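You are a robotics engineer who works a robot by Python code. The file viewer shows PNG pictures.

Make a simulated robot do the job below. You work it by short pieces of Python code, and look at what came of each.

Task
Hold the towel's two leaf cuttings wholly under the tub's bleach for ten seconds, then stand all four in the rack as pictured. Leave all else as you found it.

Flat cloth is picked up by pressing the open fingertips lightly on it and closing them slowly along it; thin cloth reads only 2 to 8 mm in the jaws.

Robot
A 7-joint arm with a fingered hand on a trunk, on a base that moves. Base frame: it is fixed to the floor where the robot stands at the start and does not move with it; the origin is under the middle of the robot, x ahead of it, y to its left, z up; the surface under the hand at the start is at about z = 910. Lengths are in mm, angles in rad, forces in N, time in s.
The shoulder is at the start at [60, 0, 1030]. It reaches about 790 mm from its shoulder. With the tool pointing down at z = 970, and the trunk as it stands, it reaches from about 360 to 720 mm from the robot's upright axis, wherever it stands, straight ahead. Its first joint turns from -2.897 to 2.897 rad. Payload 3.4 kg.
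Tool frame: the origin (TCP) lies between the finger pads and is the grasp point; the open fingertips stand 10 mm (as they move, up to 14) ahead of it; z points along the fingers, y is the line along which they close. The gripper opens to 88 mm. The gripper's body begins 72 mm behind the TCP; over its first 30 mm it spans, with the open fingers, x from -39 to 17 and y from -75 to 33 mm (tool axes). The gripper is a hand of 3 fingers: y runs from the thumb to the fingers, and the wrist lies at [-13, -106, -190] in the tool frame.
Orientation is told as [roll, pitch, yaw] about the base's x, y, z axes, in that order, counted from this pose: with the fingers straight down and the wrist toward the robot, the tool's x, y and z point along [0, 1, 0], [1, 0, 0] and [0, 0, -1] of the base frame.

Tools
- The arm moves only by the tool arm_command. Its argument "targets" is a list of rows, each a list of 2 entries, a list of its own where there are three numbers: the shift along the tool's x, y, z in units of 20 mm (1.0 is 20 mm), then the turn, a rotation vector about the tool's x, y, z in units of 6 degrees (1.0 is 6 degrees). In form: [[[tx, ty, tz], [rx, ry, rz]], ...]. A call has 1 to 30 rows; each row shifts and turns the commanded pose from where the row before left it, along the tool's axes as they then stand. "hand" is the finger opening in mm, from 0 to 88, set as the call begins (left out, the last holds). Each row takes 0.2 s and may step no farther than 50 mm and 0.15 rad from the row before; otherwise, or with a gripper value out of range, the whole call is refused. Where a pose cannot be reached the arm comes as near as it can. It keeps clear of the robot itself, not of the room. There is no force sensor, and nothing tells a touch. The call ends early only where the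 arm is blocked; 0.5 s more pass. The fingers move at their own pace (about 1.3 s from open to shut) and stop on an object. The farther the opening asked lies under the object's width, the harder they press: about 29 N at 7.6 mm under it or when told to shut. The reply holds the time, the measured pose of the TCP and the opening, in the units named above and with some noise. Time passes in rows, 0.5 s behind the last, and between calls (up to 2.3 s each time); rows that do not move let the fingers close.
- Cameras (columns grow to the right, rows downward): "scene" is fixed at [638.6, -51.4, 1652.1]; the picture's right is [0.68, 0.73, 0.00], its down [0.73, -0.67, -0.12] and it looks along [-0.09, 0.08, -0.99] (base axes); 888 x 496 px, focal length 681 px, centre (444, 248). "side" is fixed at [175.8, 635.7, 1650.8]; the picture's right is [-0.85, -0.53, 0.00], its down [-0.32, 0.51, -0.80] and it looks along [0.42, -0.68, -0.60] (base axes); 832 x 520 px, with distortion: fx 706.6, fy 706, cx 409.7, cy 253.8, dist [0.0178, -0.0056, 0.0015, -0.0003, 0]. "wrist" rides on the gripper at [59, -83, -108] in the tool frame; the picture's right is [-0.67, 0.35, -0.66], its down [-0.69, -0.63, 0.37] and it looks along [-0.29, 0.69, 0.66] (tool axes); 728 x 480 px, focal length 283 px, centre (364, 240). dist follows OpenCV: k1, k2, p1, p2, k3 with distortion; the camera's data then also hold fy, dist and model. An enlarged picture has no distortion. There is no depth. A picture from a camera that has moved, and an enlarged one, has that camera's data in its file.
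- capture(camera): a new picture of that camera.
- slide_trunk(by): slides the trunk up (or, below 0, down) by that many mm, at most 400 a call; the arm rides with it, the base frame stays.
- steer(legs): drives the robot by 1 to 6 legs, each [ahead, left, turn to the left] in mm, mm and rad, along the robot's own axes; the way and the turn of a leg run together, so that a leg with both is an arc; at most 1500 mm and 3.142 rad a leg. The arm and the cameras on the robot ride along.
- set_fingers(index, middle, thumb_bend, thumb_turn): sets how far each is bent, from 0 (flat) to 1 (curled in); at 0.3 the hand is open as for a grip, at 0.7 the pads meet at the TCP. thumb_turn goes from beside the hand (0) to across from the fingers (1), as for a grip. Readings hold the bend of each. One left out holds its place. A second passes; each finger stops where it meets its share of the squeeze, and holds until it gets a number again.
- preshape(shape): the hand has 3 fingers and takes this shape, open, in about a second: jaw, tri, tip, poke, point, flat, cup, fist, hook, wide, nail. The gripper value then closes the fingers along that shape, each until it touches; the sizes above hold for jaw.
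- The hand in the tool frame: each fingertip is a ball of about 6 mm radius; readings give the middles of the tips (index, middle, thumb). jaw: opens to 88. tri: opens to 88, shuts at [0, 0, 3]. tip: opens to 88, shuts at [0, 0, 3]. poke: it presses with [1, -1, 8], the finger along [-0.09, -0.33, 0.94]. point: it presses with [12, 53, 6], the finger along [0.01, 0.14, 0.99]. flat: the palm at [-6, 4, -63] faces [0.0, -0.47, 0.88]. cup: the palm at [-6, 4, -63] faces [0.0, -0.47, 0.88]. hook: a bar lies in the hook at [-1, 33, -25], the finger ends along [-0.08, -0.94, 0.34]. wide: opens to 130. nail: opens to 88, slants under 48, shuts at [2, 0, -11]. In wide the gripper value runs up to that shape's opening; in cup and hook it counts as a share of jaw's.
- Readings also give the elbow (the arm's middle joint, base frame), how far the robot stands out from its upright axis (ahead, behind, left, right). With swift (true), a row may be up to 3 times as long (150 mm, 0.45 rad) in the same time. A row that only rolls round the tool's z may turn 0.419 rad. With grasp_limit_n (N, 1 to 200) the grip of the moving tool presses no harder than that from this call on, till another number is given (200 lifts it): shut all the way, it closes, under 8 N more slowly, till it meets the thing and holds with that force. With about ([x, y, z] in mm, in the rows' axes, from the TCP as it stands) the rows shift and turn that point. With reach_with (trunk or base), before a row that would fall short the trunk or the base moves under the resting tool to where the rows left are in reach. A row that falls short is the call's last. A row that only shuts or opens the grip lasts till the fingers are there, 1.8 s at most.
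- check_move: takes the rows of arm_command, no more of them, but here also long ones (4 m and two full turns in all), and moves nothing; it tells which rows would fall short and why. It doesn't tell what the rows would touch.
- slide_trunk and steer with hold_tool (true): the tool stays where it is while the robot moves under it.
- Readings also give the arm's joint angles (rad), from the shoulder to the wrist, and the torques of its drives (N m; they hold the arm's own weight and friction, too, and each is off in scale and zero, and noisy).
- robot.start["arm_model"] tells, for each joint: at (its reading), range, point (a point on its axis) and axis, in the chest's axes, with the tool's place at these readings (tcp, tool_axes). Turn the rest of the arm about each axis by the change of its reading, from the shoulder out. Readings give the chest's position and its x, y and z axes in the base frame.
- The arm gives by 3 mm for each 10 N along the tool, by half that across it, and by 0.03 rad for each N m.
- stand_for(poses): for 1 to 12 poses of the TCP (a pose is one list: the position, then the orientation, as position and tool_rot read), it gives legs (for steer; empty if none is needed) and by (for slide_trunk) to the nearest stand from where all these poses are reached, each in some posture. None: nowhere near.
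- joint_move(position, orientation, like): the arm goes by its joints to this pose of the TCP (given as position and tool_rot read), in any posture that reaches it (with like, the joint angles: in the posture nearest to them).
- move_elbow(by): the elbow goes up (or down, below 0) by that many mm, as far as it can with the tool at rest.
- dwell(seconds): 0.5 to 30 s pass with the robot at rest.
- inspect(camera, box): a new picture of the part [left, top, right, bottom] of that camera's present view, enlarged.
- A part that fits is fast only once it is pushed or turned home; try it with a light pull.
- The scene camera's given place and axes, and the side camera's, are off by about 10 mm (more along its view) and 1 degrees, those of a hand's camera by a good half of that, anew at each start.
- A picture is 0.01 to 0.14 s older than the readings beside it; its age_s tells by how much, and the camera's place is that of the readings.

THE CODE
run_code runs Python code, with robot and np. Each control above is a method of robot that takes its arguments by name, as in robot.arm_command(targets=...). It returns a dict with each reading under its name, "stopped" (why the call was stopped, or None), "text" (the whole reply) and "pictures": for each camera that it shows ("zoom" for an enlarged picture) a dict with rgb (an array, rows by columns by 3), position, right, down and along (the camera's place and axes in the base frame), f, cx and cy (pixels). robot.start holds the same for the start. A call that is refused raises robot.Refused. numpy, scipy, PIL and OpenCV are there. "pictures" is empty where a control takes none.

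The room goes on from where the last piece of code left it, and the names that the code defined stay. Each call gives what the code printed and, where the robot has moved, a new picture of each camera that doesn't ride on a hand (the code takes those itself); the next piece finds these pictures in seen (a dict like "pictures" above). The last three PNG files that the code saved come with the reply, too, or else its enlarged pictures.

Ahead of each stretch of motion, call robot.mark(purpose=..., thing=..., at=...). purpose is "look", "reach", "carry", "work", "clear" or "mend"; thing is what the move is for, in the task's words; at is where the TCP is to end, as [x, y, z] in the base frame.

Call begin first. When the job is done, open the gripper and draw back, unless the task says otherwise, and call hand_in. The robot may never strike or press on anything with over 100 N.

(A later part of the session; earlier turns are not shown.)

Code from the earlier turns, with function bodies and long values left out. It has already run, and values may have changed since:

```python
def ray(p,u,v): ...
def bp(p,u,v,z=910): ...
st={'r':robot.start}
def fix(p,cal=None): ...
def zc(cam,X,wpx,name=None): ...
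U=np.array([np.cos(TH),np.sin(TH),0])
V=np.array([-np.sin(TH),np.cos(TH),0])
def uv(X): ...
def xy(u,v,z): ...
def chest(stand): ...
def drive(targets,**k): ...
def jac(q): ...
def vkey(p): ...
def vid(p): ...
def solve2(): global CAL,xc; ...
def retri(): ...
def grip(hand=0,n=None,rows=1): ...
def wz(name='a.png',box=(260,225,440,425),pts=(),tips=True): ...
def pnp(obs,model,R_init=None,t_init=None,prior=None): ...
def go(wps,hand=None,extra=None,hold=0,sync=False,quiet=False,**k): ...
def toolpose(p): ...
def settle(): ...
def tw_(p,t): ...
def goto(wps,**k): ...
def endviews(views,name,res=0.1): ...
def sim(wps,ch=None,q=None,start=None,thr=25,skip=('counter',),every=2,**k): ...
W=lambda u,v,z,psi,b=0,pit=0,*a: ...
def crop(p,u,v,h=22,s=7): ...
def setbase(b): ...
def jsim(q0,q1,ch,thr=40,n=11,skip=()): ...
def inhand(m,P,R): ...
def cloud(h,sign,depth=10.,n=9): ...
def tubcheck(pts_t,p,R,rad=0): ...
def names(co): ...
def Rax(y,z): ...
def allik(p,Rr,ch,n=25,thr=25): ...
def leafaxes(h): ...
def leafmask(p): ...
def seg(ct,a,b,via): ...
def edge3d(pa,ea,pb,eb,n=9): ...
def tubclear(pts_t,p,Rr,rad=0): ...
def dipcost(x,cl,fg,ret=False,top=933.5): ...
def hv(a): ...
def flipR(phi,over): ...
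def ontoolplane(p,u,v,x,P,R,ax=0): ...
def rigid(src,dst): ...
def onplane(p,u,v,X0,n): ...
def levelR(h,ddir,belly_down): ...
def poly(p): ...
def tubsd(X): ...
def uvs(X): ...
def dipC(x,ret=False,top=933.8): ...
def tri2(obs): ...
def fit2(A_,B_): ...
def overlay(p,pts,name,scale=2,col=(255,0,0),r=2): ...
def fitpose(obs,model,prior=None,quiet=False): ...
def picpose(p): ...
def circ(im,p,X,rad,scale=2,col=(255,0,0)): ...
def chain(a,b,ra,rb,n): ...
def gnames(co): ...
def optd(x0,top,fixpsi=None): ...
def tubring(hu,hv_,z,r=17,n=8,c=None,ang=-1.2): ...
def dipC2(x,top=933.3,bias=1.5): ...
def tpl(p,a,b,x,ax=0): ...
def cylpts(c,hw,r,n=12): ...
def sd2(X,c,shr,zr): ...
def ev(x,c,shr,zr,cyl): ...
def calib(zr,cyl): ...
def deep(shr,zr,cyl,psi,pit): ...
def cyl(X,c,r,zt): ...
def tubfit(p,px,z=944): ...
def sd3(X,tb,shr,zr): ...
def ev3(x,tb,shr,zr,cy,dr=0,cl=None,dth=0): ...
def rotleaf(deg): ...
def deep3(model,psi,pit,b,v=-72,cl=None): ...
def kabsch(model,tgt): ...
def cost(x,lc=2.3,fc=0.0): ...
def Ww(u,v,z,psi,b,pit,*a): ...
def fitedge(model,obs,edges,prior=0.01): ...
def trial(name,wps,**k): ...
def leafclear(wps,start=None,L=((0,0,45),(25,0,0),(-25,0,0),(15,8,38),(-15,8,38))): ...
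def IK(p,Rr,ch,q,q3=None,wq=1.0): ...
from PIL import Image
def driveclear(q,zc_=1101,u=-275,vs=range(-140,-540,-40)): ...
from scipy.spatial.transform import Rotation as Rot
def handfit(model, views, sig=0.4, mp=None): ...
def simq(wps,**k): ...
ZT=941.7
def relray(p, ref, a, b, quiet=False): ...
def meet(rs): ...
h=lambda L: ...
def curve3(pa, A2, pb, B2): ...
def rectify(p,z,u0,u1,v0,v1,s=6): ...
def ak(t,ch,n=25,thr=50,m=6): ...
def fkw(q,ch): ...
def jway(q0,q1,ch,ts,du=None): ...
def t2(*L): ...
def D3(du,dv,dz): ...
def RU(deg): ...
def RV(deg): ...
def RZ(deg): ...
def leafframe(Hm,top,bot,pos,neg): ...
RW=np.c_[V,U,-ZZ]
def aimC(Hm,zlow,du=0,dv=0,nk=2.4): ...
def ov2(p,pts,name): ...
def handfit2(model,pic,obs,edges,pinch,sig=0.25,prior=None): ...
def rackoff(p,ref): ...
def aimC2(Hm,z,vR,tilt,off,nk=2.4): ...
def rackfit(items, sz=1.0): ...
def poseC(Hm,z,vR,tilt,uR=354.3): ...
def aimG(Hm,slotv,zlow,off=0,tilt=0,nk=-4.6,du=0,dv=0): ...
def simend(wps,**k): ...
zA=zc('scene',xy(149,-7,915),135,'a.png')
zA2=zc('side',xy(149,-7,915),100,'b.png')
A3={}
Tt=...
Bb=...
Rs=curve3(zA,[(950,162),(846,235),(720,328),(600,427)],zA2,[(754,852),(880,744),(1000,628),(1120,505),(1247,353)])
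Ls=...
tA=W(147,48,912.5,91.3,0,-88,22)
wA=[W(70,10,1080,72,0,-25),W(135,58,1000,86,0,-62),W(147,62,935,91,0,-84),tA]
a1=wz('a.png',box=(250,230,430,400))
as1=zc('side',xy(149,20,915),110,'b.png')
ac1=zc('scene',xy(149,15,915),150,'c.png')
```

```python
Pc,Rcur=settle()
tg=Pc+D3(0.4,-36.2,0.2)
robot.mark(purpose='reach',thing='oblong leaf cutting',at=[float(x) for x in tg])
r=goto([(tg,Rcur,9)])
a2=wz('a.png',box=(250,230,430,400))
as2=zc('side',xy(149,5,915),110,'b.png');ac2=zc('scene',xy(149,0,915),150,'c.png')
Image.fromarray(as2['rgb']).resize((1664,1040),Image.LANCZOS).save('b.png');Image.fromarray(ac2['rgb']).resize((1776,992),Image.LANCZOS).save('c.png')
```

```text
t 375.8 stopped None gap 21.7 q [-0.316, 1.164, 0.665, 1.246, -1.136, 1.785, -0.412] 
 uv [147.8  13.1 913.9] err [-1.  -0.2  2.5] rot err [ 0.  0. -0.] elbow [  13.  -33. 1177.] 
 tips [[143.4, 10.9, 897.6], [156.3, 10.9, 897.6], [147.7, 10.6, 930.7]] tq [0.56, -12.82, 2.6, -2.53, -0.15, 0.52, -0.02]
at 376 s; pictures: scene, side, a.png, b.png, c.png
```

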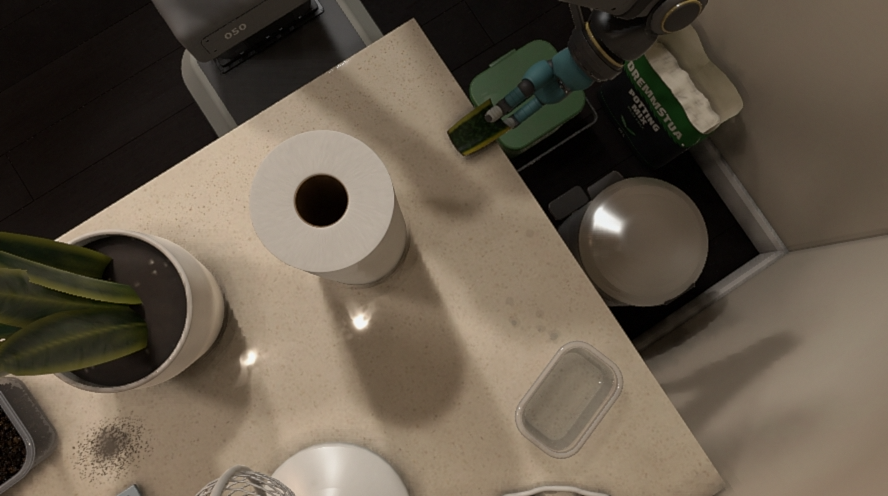

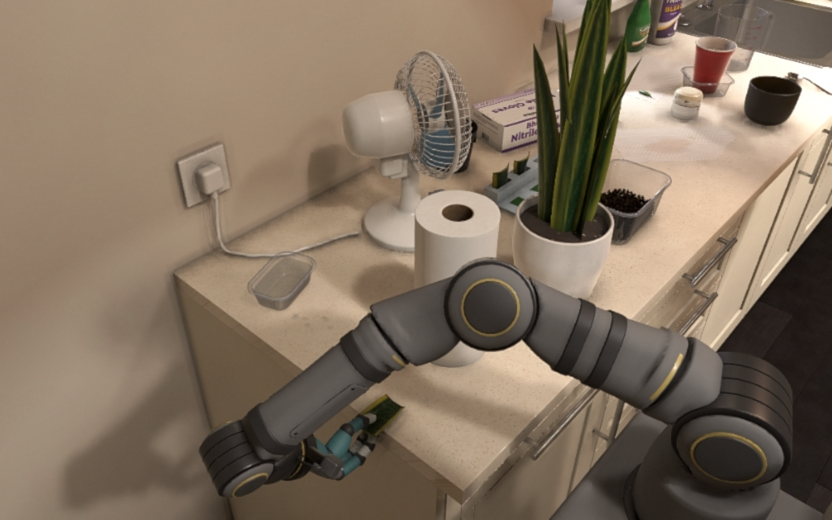

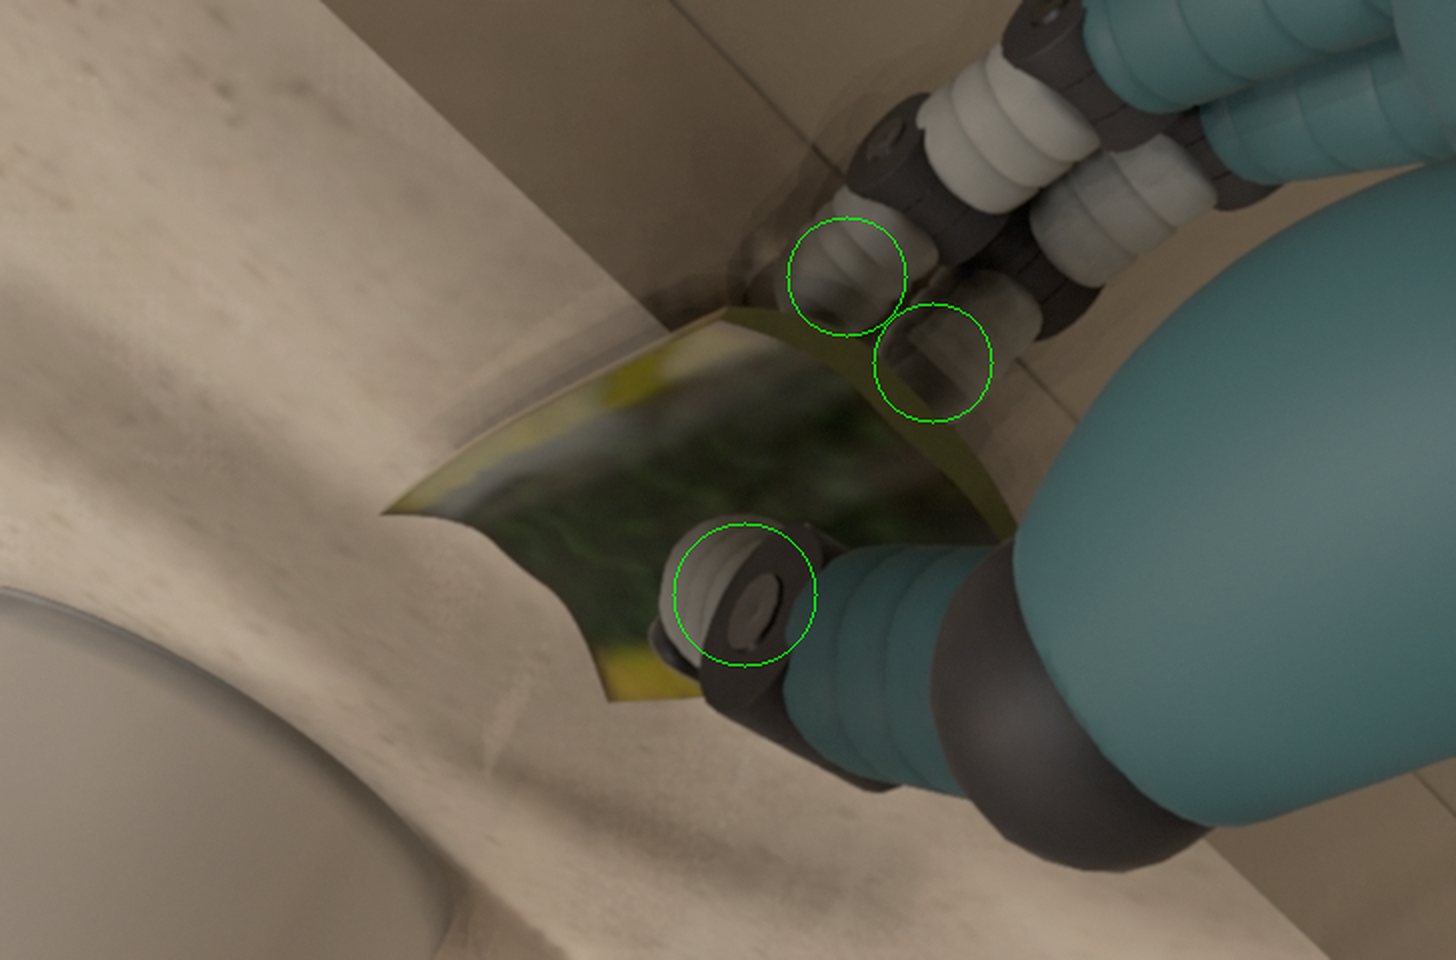

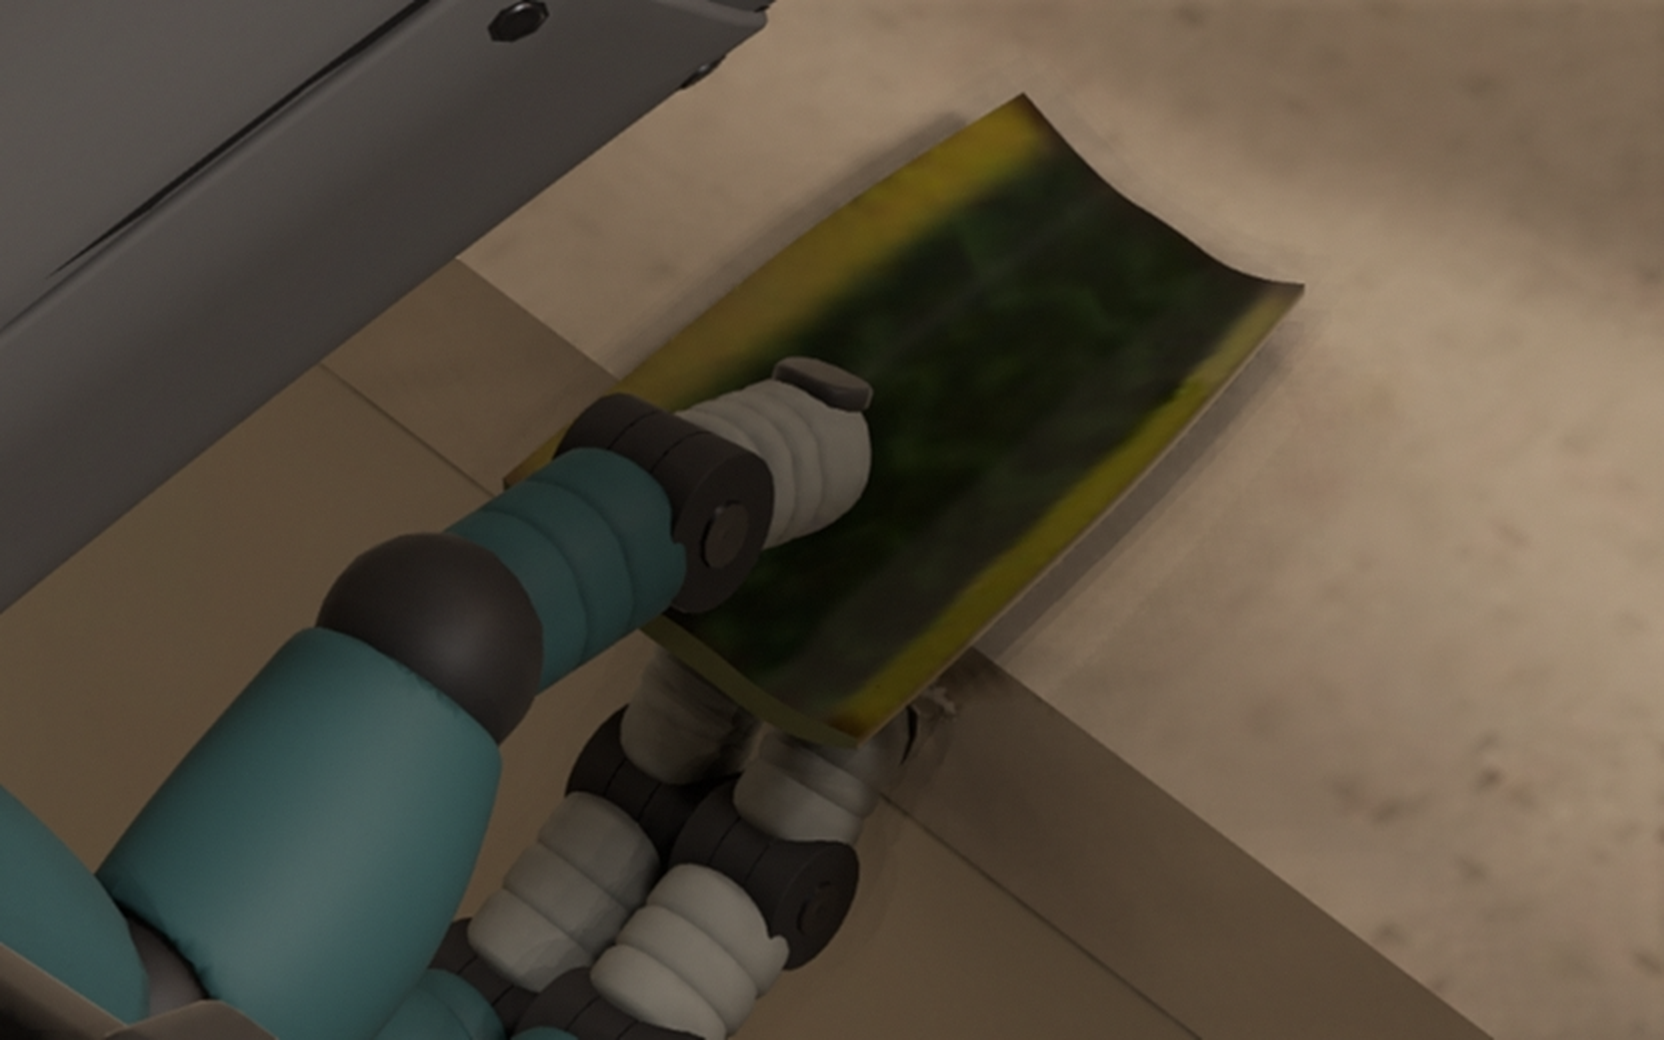

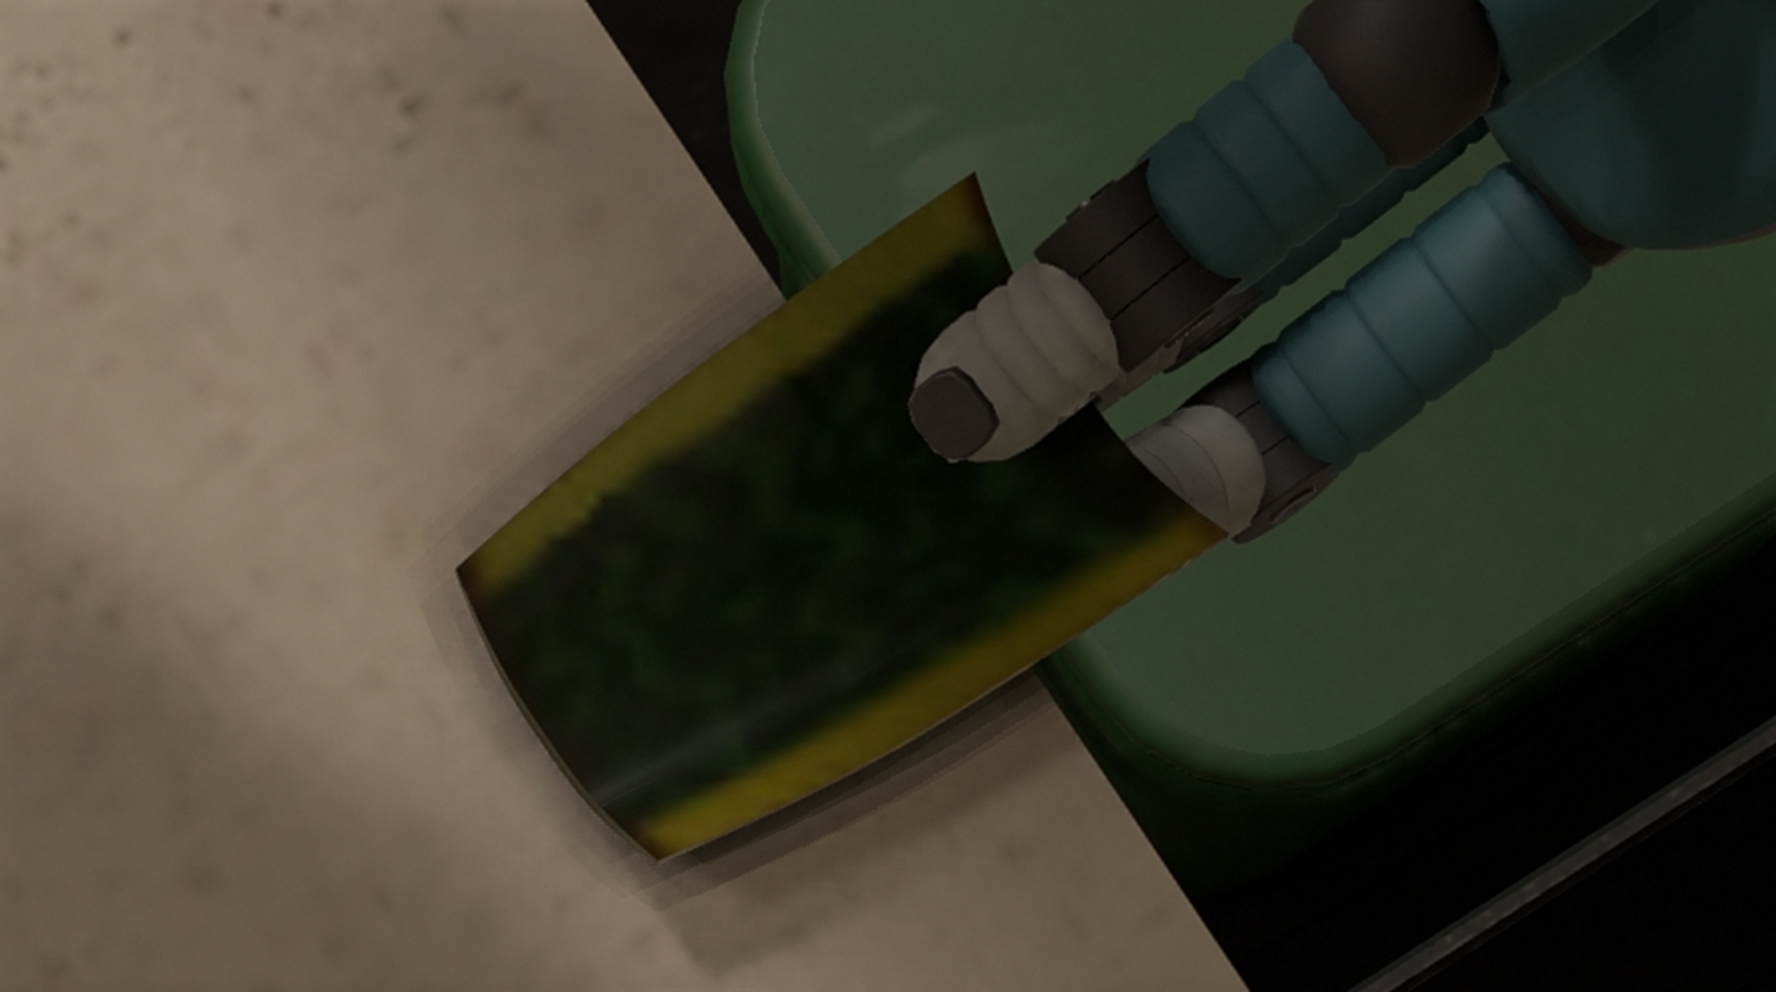

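```python
X,e=t2((ac2,982,396),(as2,798,455));print('thumb',uv(X),e)
r=grip(0,8,2)
a3=wz('a.png',box=(280,240,420,380),tips=False)
print(st['r']['finger_gap'])
Pc,Rcur=settle()
tg=Pc+D3(-4,2,40)
robot.mark(purpose='carry',thing='oblong leaf cutting',at=[float(x) for x in tg])
r=goto([(Pc+D3(0,1,12),Rcur,8),(tg,Rcur,14)])
a4=wz('a.png',box=(280,240,420,380),tips=False)
Pa4,Ra4=toolpose(a4)
as4=zc('side',Pa4+D3(0,-18,3),115,'b.png');ac4=zc('scene',Pa4+D3(0,-20,3),150,'c.png')
Image.fromarray(as4['rgb']).resize((1664,1040),Image.LANCZOS).save('b.png');Image.fromarray(ac4['rgb']).resize((1776,992),Image.LANCZOS).save('c.png')
print(st['r']['fingertips'])
```

```text
thumb [148.4   9.5 928.4] [0.25, 0.25]
t 377.6 pos [535.7, 149.0, 912.5] rot [0.0, 1.532, 1.413] gap 3.2 stopped None 
 q [-0.316, 1.164, 0.665, 1.244, -1.134, 1.785, -0.412] elbow [396.1, 128.2, 1176.8] base [94.8, 77.6, -0.174] trunk [-574.0, 16.0]
[[4.9, 4.7, 3.0], [-8.2, 5.0, 4.2], [1.2, -8.1, 2.4]] [0.7, 0.7, 0.67, 1.0] [array([141.7,   9.2, 907.7]), array([154.9,   8.3, 907.3]), array([145.4,   9.4, 920.5])]
3.2
t 379.2 stopped None gap 2.0 q [-0.326, 1.045, 0.644, 1.292, -1.063, 1.813, -0.447] 
 uv [143.7  15.4 955. ] err [0.  0.  0.8] rot err [-0.   0.1 -0. ] elbow [   1.  -34. 1206.] 
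 tips [[138.9, 12.5, 950.2], [152.0, 11.6, 949.8], [142.6, 12.7, 963.0]] tq [-0.04, -12.14, 2.11, -3.46, -0.21, 0.49, -0.13]
[[4.9, 4.7, 3.0], [-8.2, 5.0, 4.2], [1.2, -8.1, 2.4]]
at 379 s; pictures: scene, side, a.png, b.png, c.png
```

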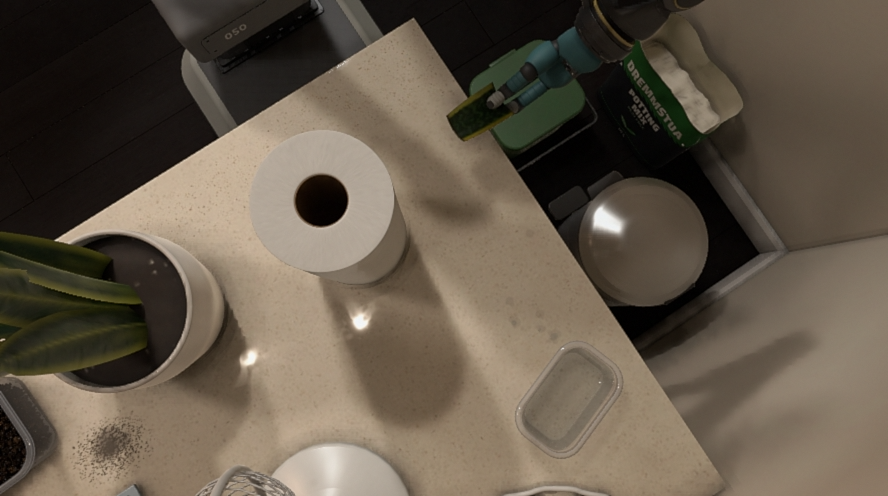

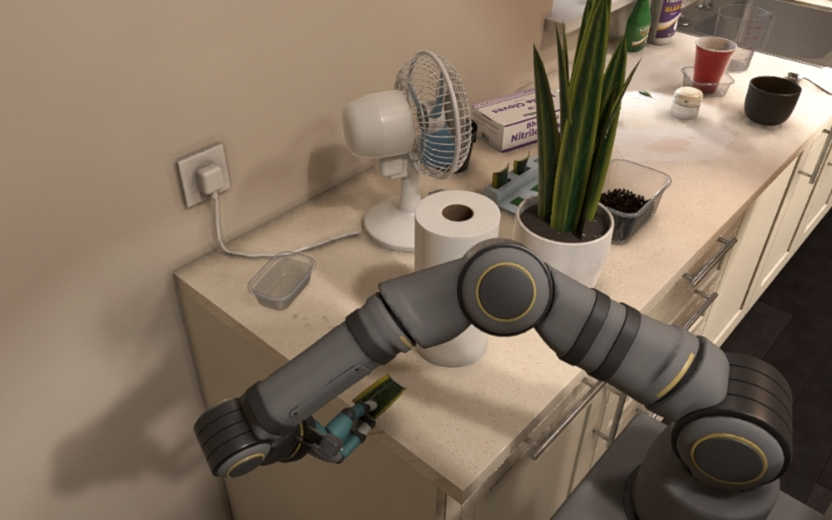

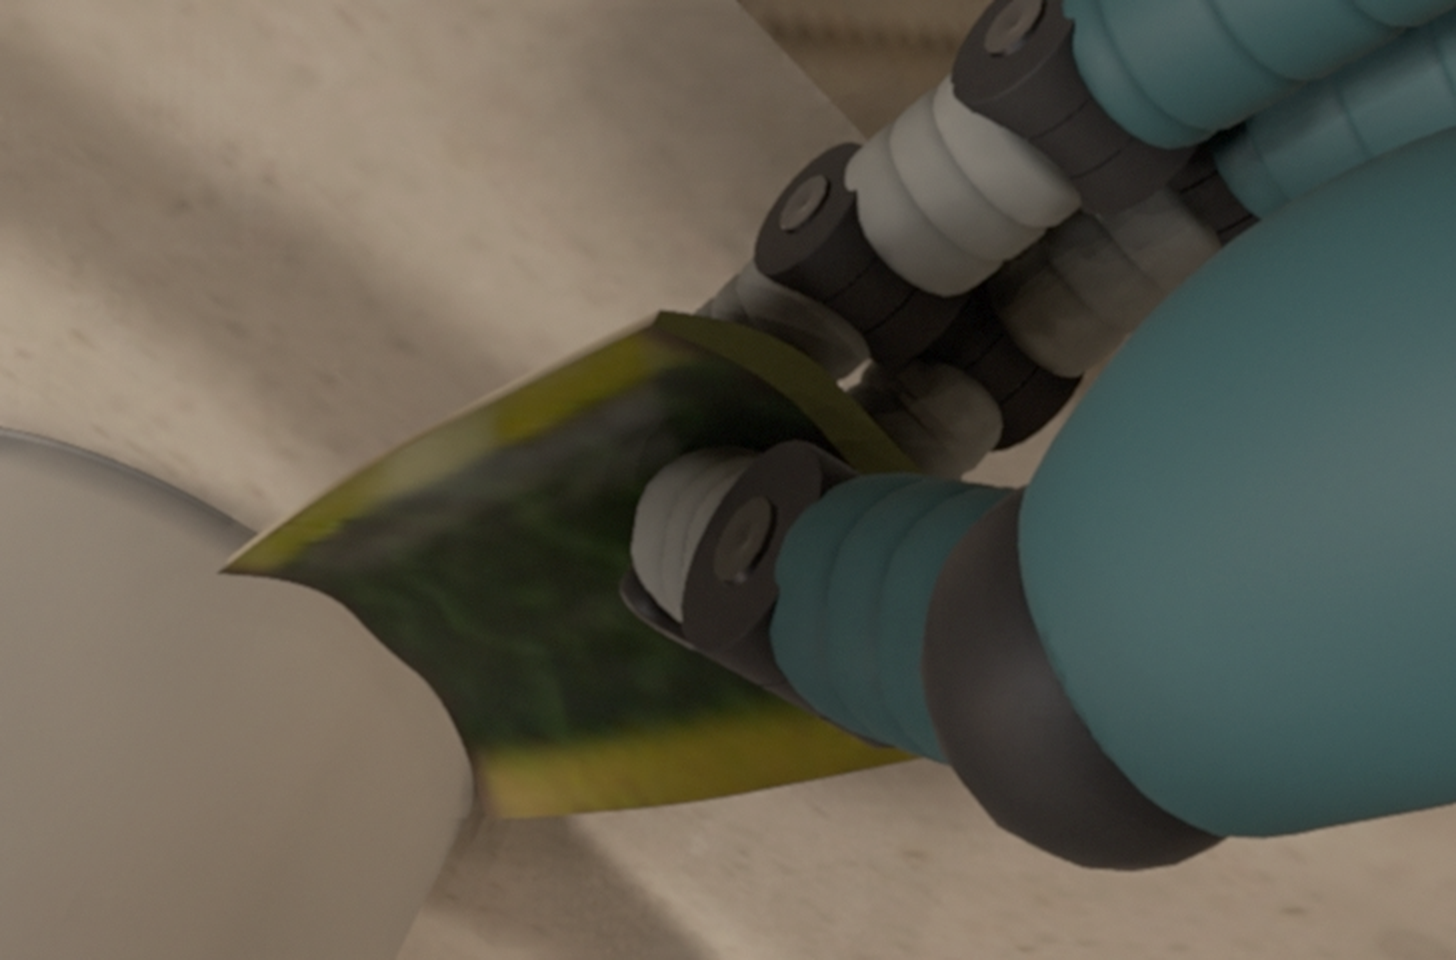

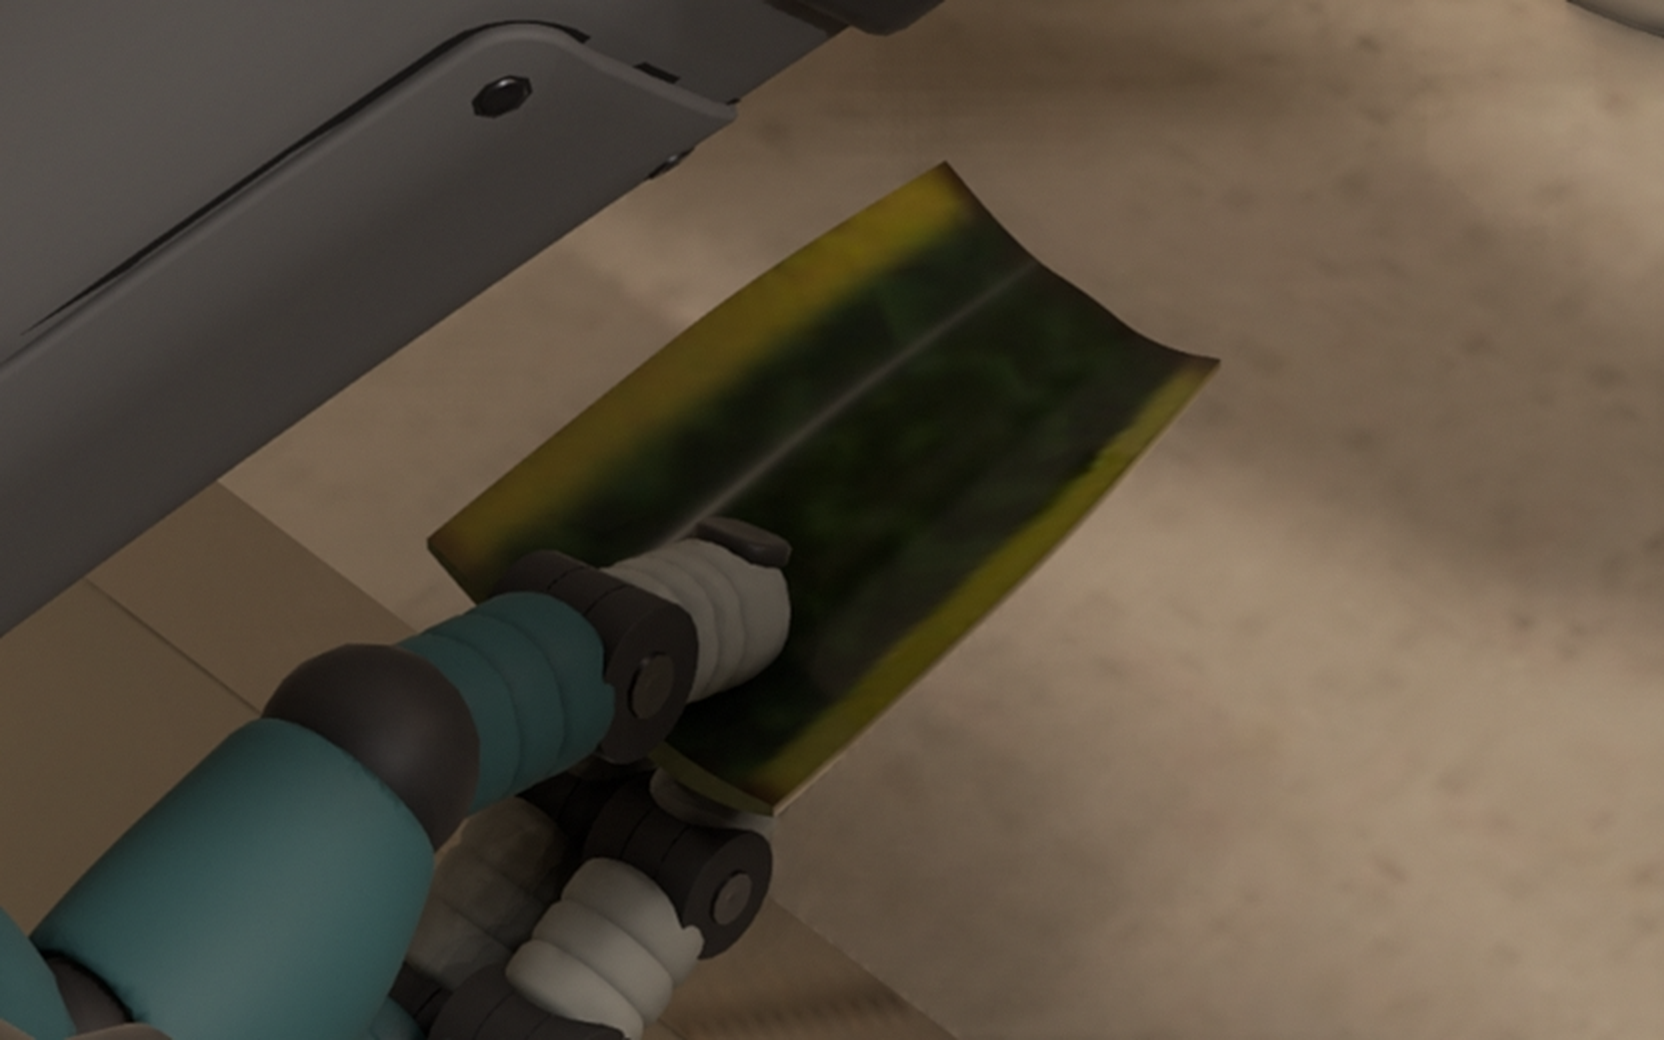

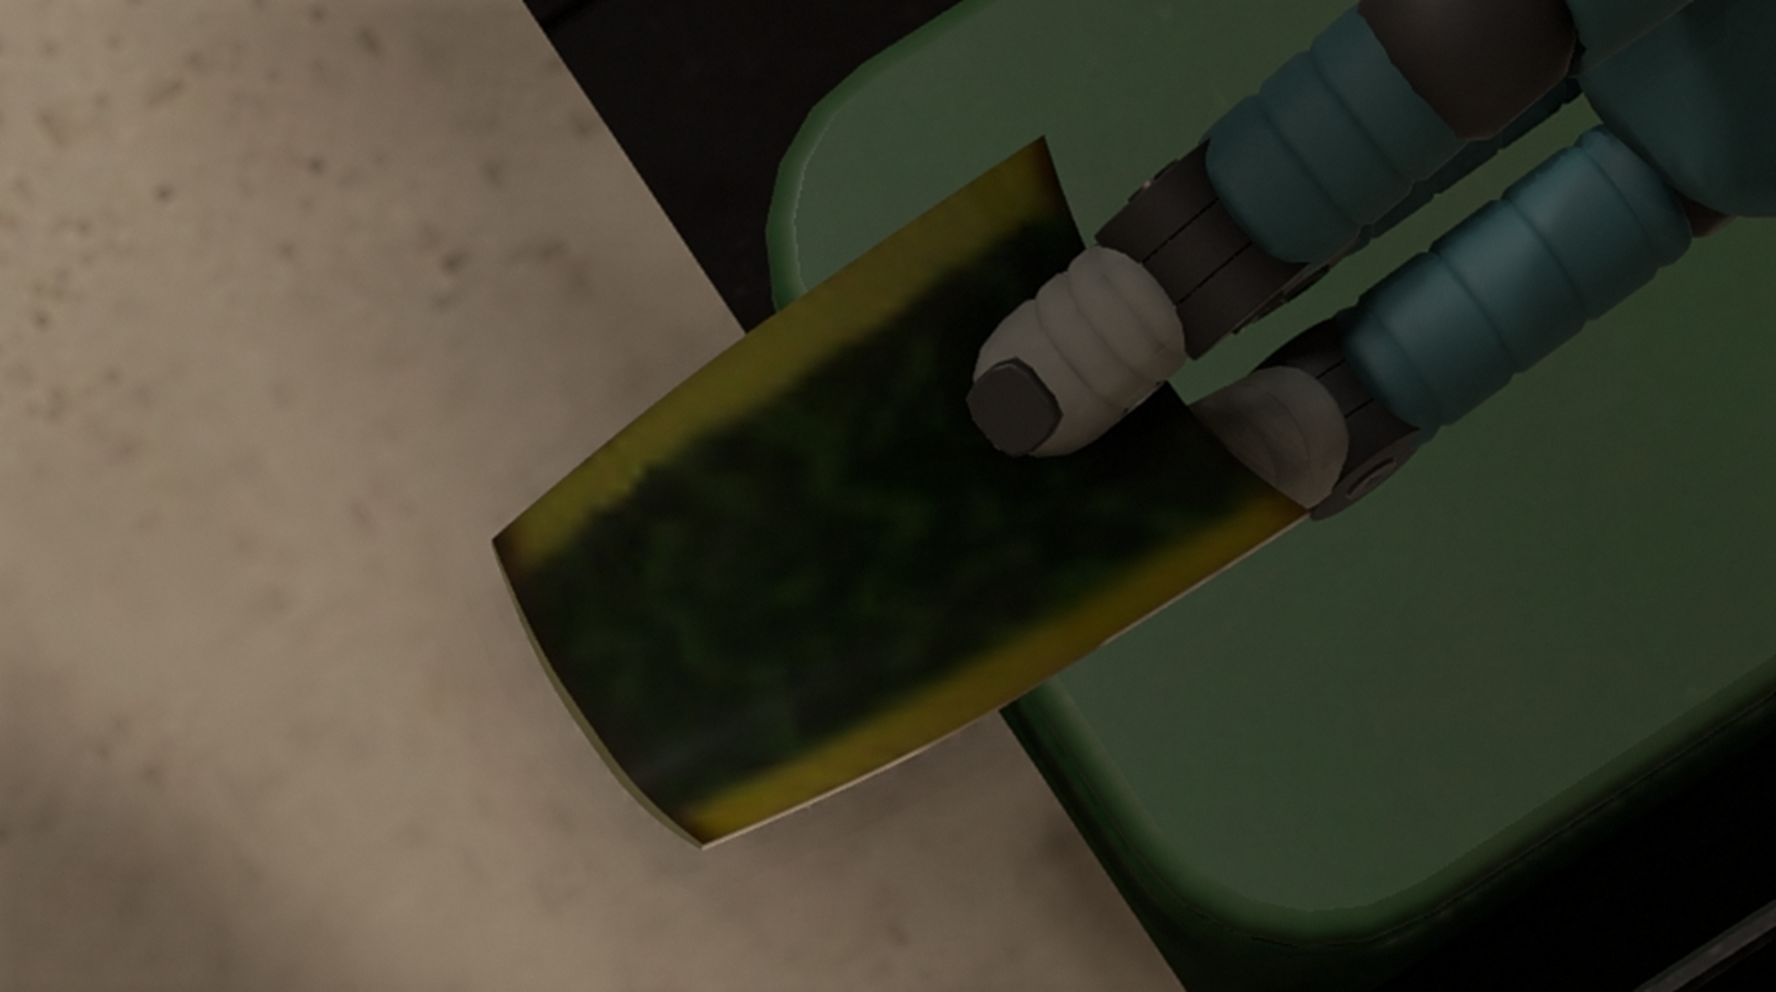

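```python
Pg_,Rg_=toolpose(a2)
AH0={k:Rg_.T@(v-Pg_) for k,v in A3.items()}
viewsA=[(ac4,Pa4,Ra4,1.5,h([('tR',1046,135),('tL',1311,511),('bR',492,541),('bL',704,846)])),
(as4,Pa4,Ra4,1.5,h([('tR',773,806),('tL',427,541),('bR',1220,360),('bL',946,161)])),
(a4,Pa4,Ra4,0.3,h([('bR',218,573),('bL',477,818)]))]
AH=handfit(AH0,viewsA)
for k in ['tR','tL','bR','bL','T2','B1','B2','L2','R2']: print(k,np.round(AH0[k],1),np.round(AH[k],1))
LA=(tuple(AH['bL']),tuple(AH['bR']),tuple(AH['tL']),tuple(AH['tR']))
wT=[W(120,25,1025,84,0,-58),W(60,0,1080,70,0,-22),Ww(-60,-150,1280,58,0,0)]
sim(wT,thr=50,every=2,skip=());print(leafclear(wT,L=LA))
qe=simend(wT);print(driveclear(qe,zc_=1102,u=-274,vs=range(-640,-130,30)))
chR=chest((-272,-620,1102));setbase((-272,-620,1102))
Pt,Rt=aimG(AH,-689.3,ZT+8,nk=4.8);print(uv(Pt),np.round(np.degrees(Rot.from_matrix(RW.T@Rt).as_rotvec()),1))
wS=[Ww(-25,-680,1275,28,0,0),W(125,-675,1080,4,0,-2),W(290,-688,1058,0,0,4),(Pt,Rt,24)]
st0=fkw(qe,chR)
sim(wS,ch=chR,q=qe,start=st0,thr=50,every=2,skip=());print(leafclear(wS,start=st0,L=LA))
setbase((-274.5,-136.7,1102))
```

```text
res [-0.1, 0.2, -0.1, -0.1, 0.1, -0.1, 0.1, 0.1, 0.2, 0.1, 0.1, -0.2, 0.0, 0.1, -0.1, 0.1, -0.0, 0.2, -0.1, 0.6, 0.3, 0.2, -0.4, -0.0, -0.1, 0.1, 0.0, -0.1, 0.0, 0.0, 0.0, 0.0]
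shift [ 0.5 -3.3  1.3] rot [1.7 0.6 2.9] offs [ 0.7  0.4 -0.4  2.1 -0.1  0.1]
sd [0.6 0.7 1.1] [0.5 0.2 0.7]
tR [ 19.3  -5.6 -10.6] [19.5 -7.1 -9.5]
tL [-22.7  -5.3 -10.3] [-22.5  -8.9  -8.8]
bR [15.1 -7.5 51.7] [ 16.  -11.   52.8]
bL [-18.4  -8.   51.6] [-17.4 -13.1  53. ]
T2 [-0.6 -0.3 -8.2] [-0.6 -2.8 -6.7]
B1 [ 2.2 -2.1 52.7] [ 2.9 -6.3 54. ]
B2 [-5.4 -2.2 52.7] [-4.6 -6.8 54.1]
L2 [-22.1  -6.6  25.7] [-21.5 -11.2  27.1]
R2 [18.4 -6.4 24.4] [19.  -9.  25.5]
0 [-0.29, 1.0, 0.68, 1.32, -1.03, 1.79, -0.44] e0 [  -0.  -44. 1219.] [ 152.  195. 1087.] {'counter': (34, 'hand10')}
2 [-0.13, 0.81, 0.81, 1.45, -0.88, 1.67, -0.43] e0 [ -17.  -81. 1262.] [ 149.  163. 1160.] {}
4 [0.08, 0.63, 0.95, 1.57, -0.69, 1.52, -0.46] e0 [ -46. -118. 1299.] [ 140.  121. 1221.] {}
6 [0.42, 0.38, 1.12, 1.77, -0.43, 1.3, -0.53] e0 [-104. -149. 1336.] [ 113.   62. 1260.] {}
8 [0.97, -0.18, 1.3, 1.96, 0.31, 1.15, -1.05] e0 [-211.  -83. 1358.] [  81.    2. 1287.] {}
10 [0.71, -0.49, 0.77, 2.21, 0.72, 1.21, -1.37] e0 [-279.  -49. 1341.] [  30.  -65. 1294.] {}
12 [0.62, -0.76, 0.41, 2.48, 0.88, 1.32, -1.54] e0 [-337.  -32. 1311.] [ -42. -134. 1284.] {}
13 [0.62, -0.81, 0.32, 2.54, 0.9, 1.35, -1.57] e0 [-347.  -28. 1302.] [ -60. -150. 1280.] {}
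rows 14 maxerr 0.0 max dq [0.3 0.4 0.3 0.1 0.5 0.1 0.4] worst {'counter': (34, 'hand10', 0)} end [0.62, -0.81, 0.32, 2.54, 0.9, 1.35, -1.57]
{}
{'leaves': (38, 'hand5', -490), 'pot': (73, 'hand10', -520)}
[ 360.7 -687.5 1003.3] [-3.8 -0.6 -2.9]
0 [0.65, -0.79, 0.32, 2.53, 0.9, 1.32, -1.55] e0 [-334. -513. 1309.] [ -52. -646. 1281.] {}
2 [0.77, -0.7, 0.35, 2.5, 0.9, 1.17, -1.45] e0 [-306. -512. 1322.] [ -38. -667. 1278.] {}
4 [0.88, -0.59, 0.43, 2.43, 0.89, 1.0, -1.29] e0 [-277. -519. 1336.] [ -18. -682. 1275.] {}
6 [1.01, -0.47, 0.57, 2.33, 0.83, 0.83, -1.05] e0 [-244. -532. 1347.] [  14. -692. 1274.] {}
8 [1.16, -0.21, 0.83, 2.15, 0.66, 0.61, -0.8] e0 [-200. -582. 1362.] [  73. -697. 1263.] {}
10 [1.13, 0.25, 1.01, 1.89, -0.17, 0.43, -0.09] e0 [-150. -682. 1350.] [ 145. -700. 1246.] {}
12 [0.83, 0.46, 0.78, 1.69, -0.43, 0.42, 0.09] e0 [-100. -706. 1324.] [ 195. -702. 1222.] {}
14 [0.69, 0.64, 0.69, 1.52, -0.52, 0.43, 0.11] e0 [ -61. -715. 1296.] [ 234. -703. 1193.] {'gloves': (43, 'hand10')}
15 [0.66, 0.68, 0.67, 1.48, -0.54, 0.43, 0.11] e0 [ -52. -717. 1288.] [ 243. -704. 1186.] {'gloves': (34, 'hand10')}
rows 16 maxerr 0.0 max dq [0.2 0.2 0.2 0.1 0.5 0.1 0.4] worst {'gloves': (34, 'hand10', 15)} end [0.66, 0.68, 0.67, 1.48, -0.54, 0.43, 0.11]
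{'soil': (33, 9), 'rack': (8, 15), 'counter': (40, 15)}
at 379 s; pictures: none, as the robot has not moved
```

```python
robot.mark(purpose='carry',thing='oblong leaf cutting',at=[float(x) for x in Pt])
r=goto(wT)
qe=np.array(st['r']['joint angles']);dcl=driveclear(qe,zc_=1102,u=-274,vs=range(-640,-130,30));print(dcl)
a5=wz('a.png',box=(280,240,420,380),tips=False)
Pa5,Ra5=toolpose(a5)
as5=zc('side',Pa5+D3(0,0,-20),110,'b.png');Image.fromarray(as5['rgb']).resize((1664,1040),Image.LANCZOS).save('b.png')
print(st['r']['fingertips'])
if min(v[0] for v in dcl.values())>=28: r=drive([(-274,-620,0)])
```

```text
t 383.6 stopped None gap 2.1 q [0.23, -0.759, 0.072, 2.56, 0.712, 1.161, -1.414] 
 uv [ -16.6  -55.1 1086.3] err [-1.7 -1.9 -3.7] rot err [ 0.1 -0.2  0.1] elbow [-368.  -97. 1316.] 
 tips [[-19.0, -47.3, 1083.8], [-6.9, -55.2, 1082.2], [-21.0, -60.6, 1084.4]] tq [0.26, 1.02, -0.8, -5.22, 0.37, -0.15, -0.04]
{'leaves': (41, 'hand5', -490), 'pot': (69, 'hand10', -520)}
[[6.2, 5.4, 2.5], [-8.2, 5.0, 4.2], [0.9, -7.0, 1.9]]
[[-0.933, -483.08, -0.006]]
t 386.6 pos [276.6, -364.1, 1086.6] rot [-0.002, -0.004, 0.82] gap 2.2 stopped None 
 q [0.23, -0.756, 0.072, 2.559, 0.712, 1.159, -1.414] elbow [-76.1, -339.1, 1313.8] base [5.4, -393.3, -0.186] trunk [-575.0, 15.0]
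base uv [-278.2 -616.2    0. ] dh -0.0062 [297.0, 269.0, 270.0, 268.0]
at 387 s; pictures: scene, side, a.png, b.png
```

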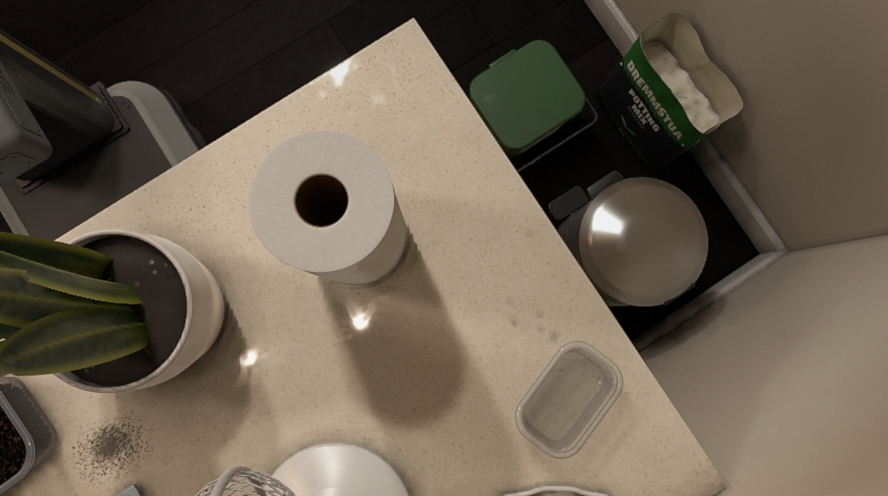

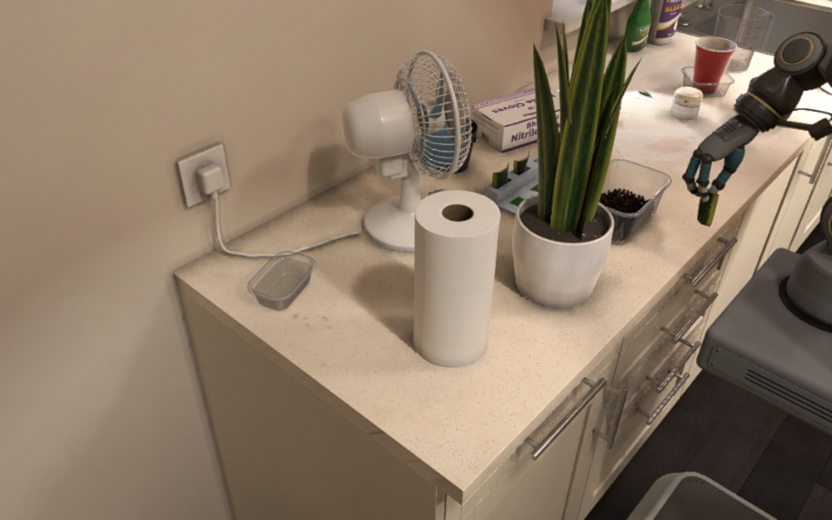

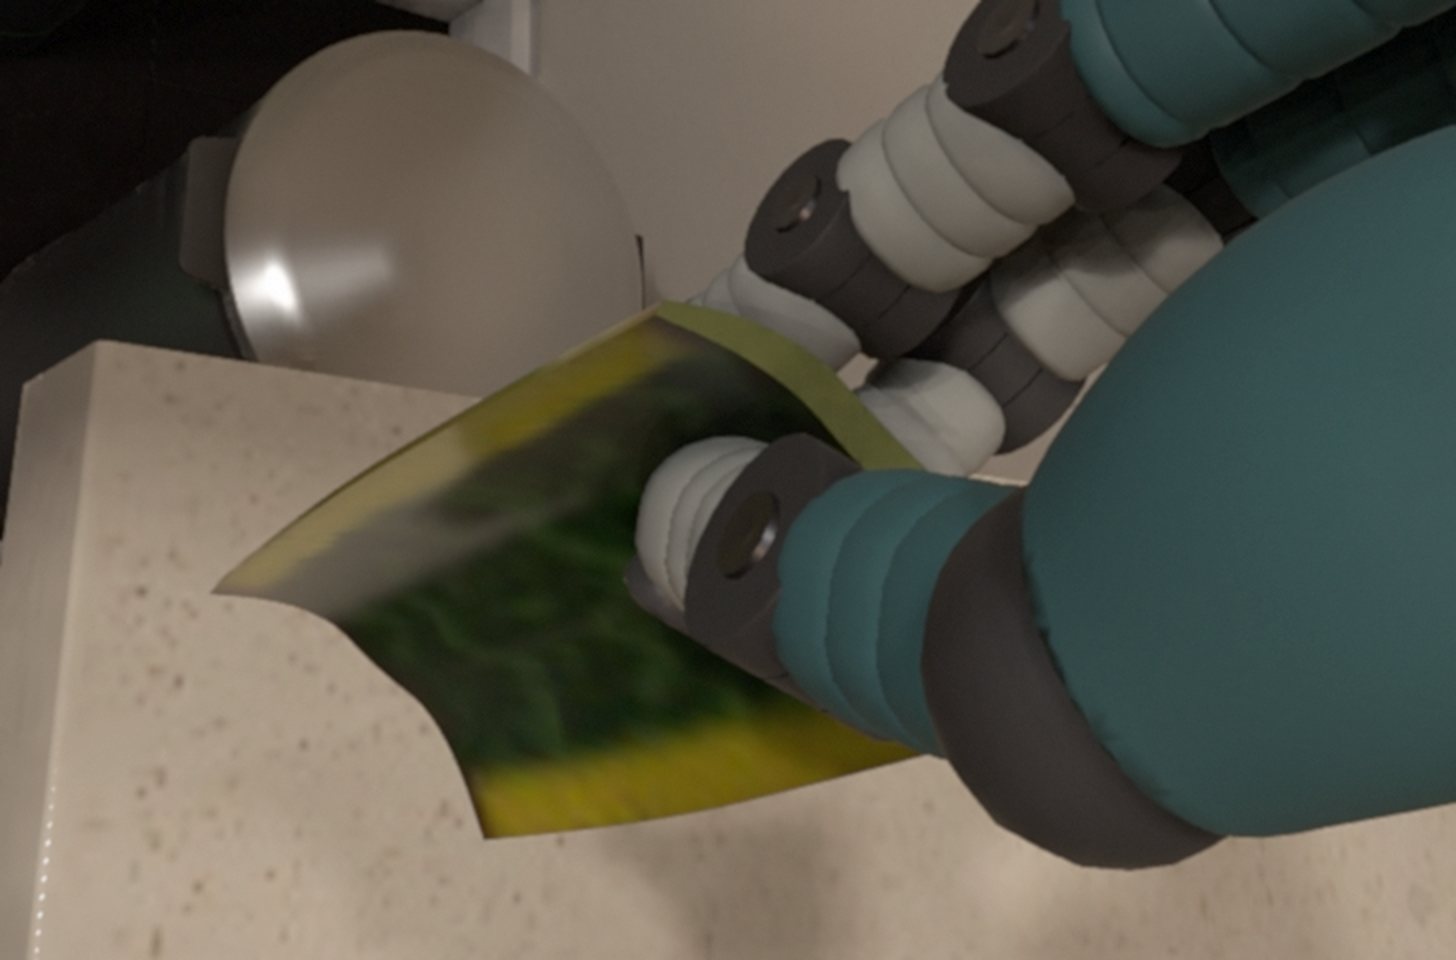

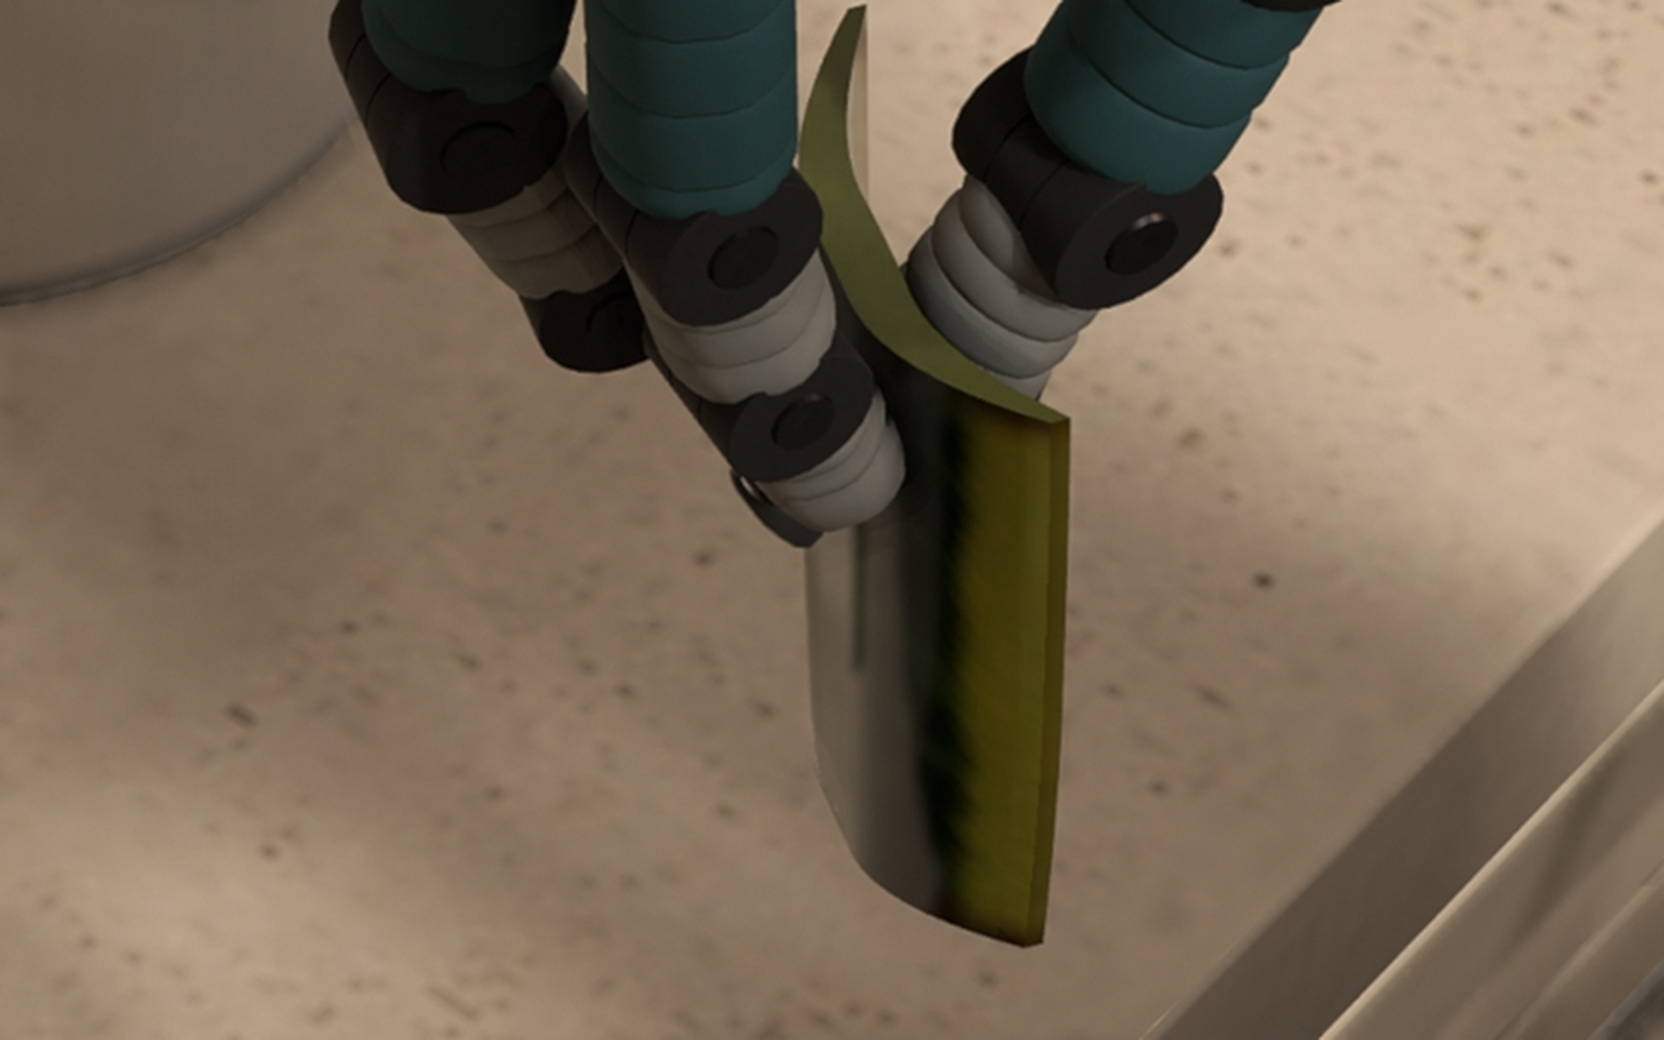

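```python
setbase((-278.2,-616.2,1102))
a6=wz('a.png',box=(280,240,420,380),tips=False)
Pa6,Ra6=toolpose(a6)
as6=zc('side',Pa6+D3(0,0,-22),100,'b.png');Image.fromarray(as6['rgb']).resize((1664,1040),Image.LANCZOS).save('b.png')
print(st['r']['fingertips'])
```

```text
[[6.2, 5.4, 2.5], [-8.2, 5.0, 4.2], [2.2, -7.0, 2.3]]
at 387 s; pictures: a.png, b.png
```

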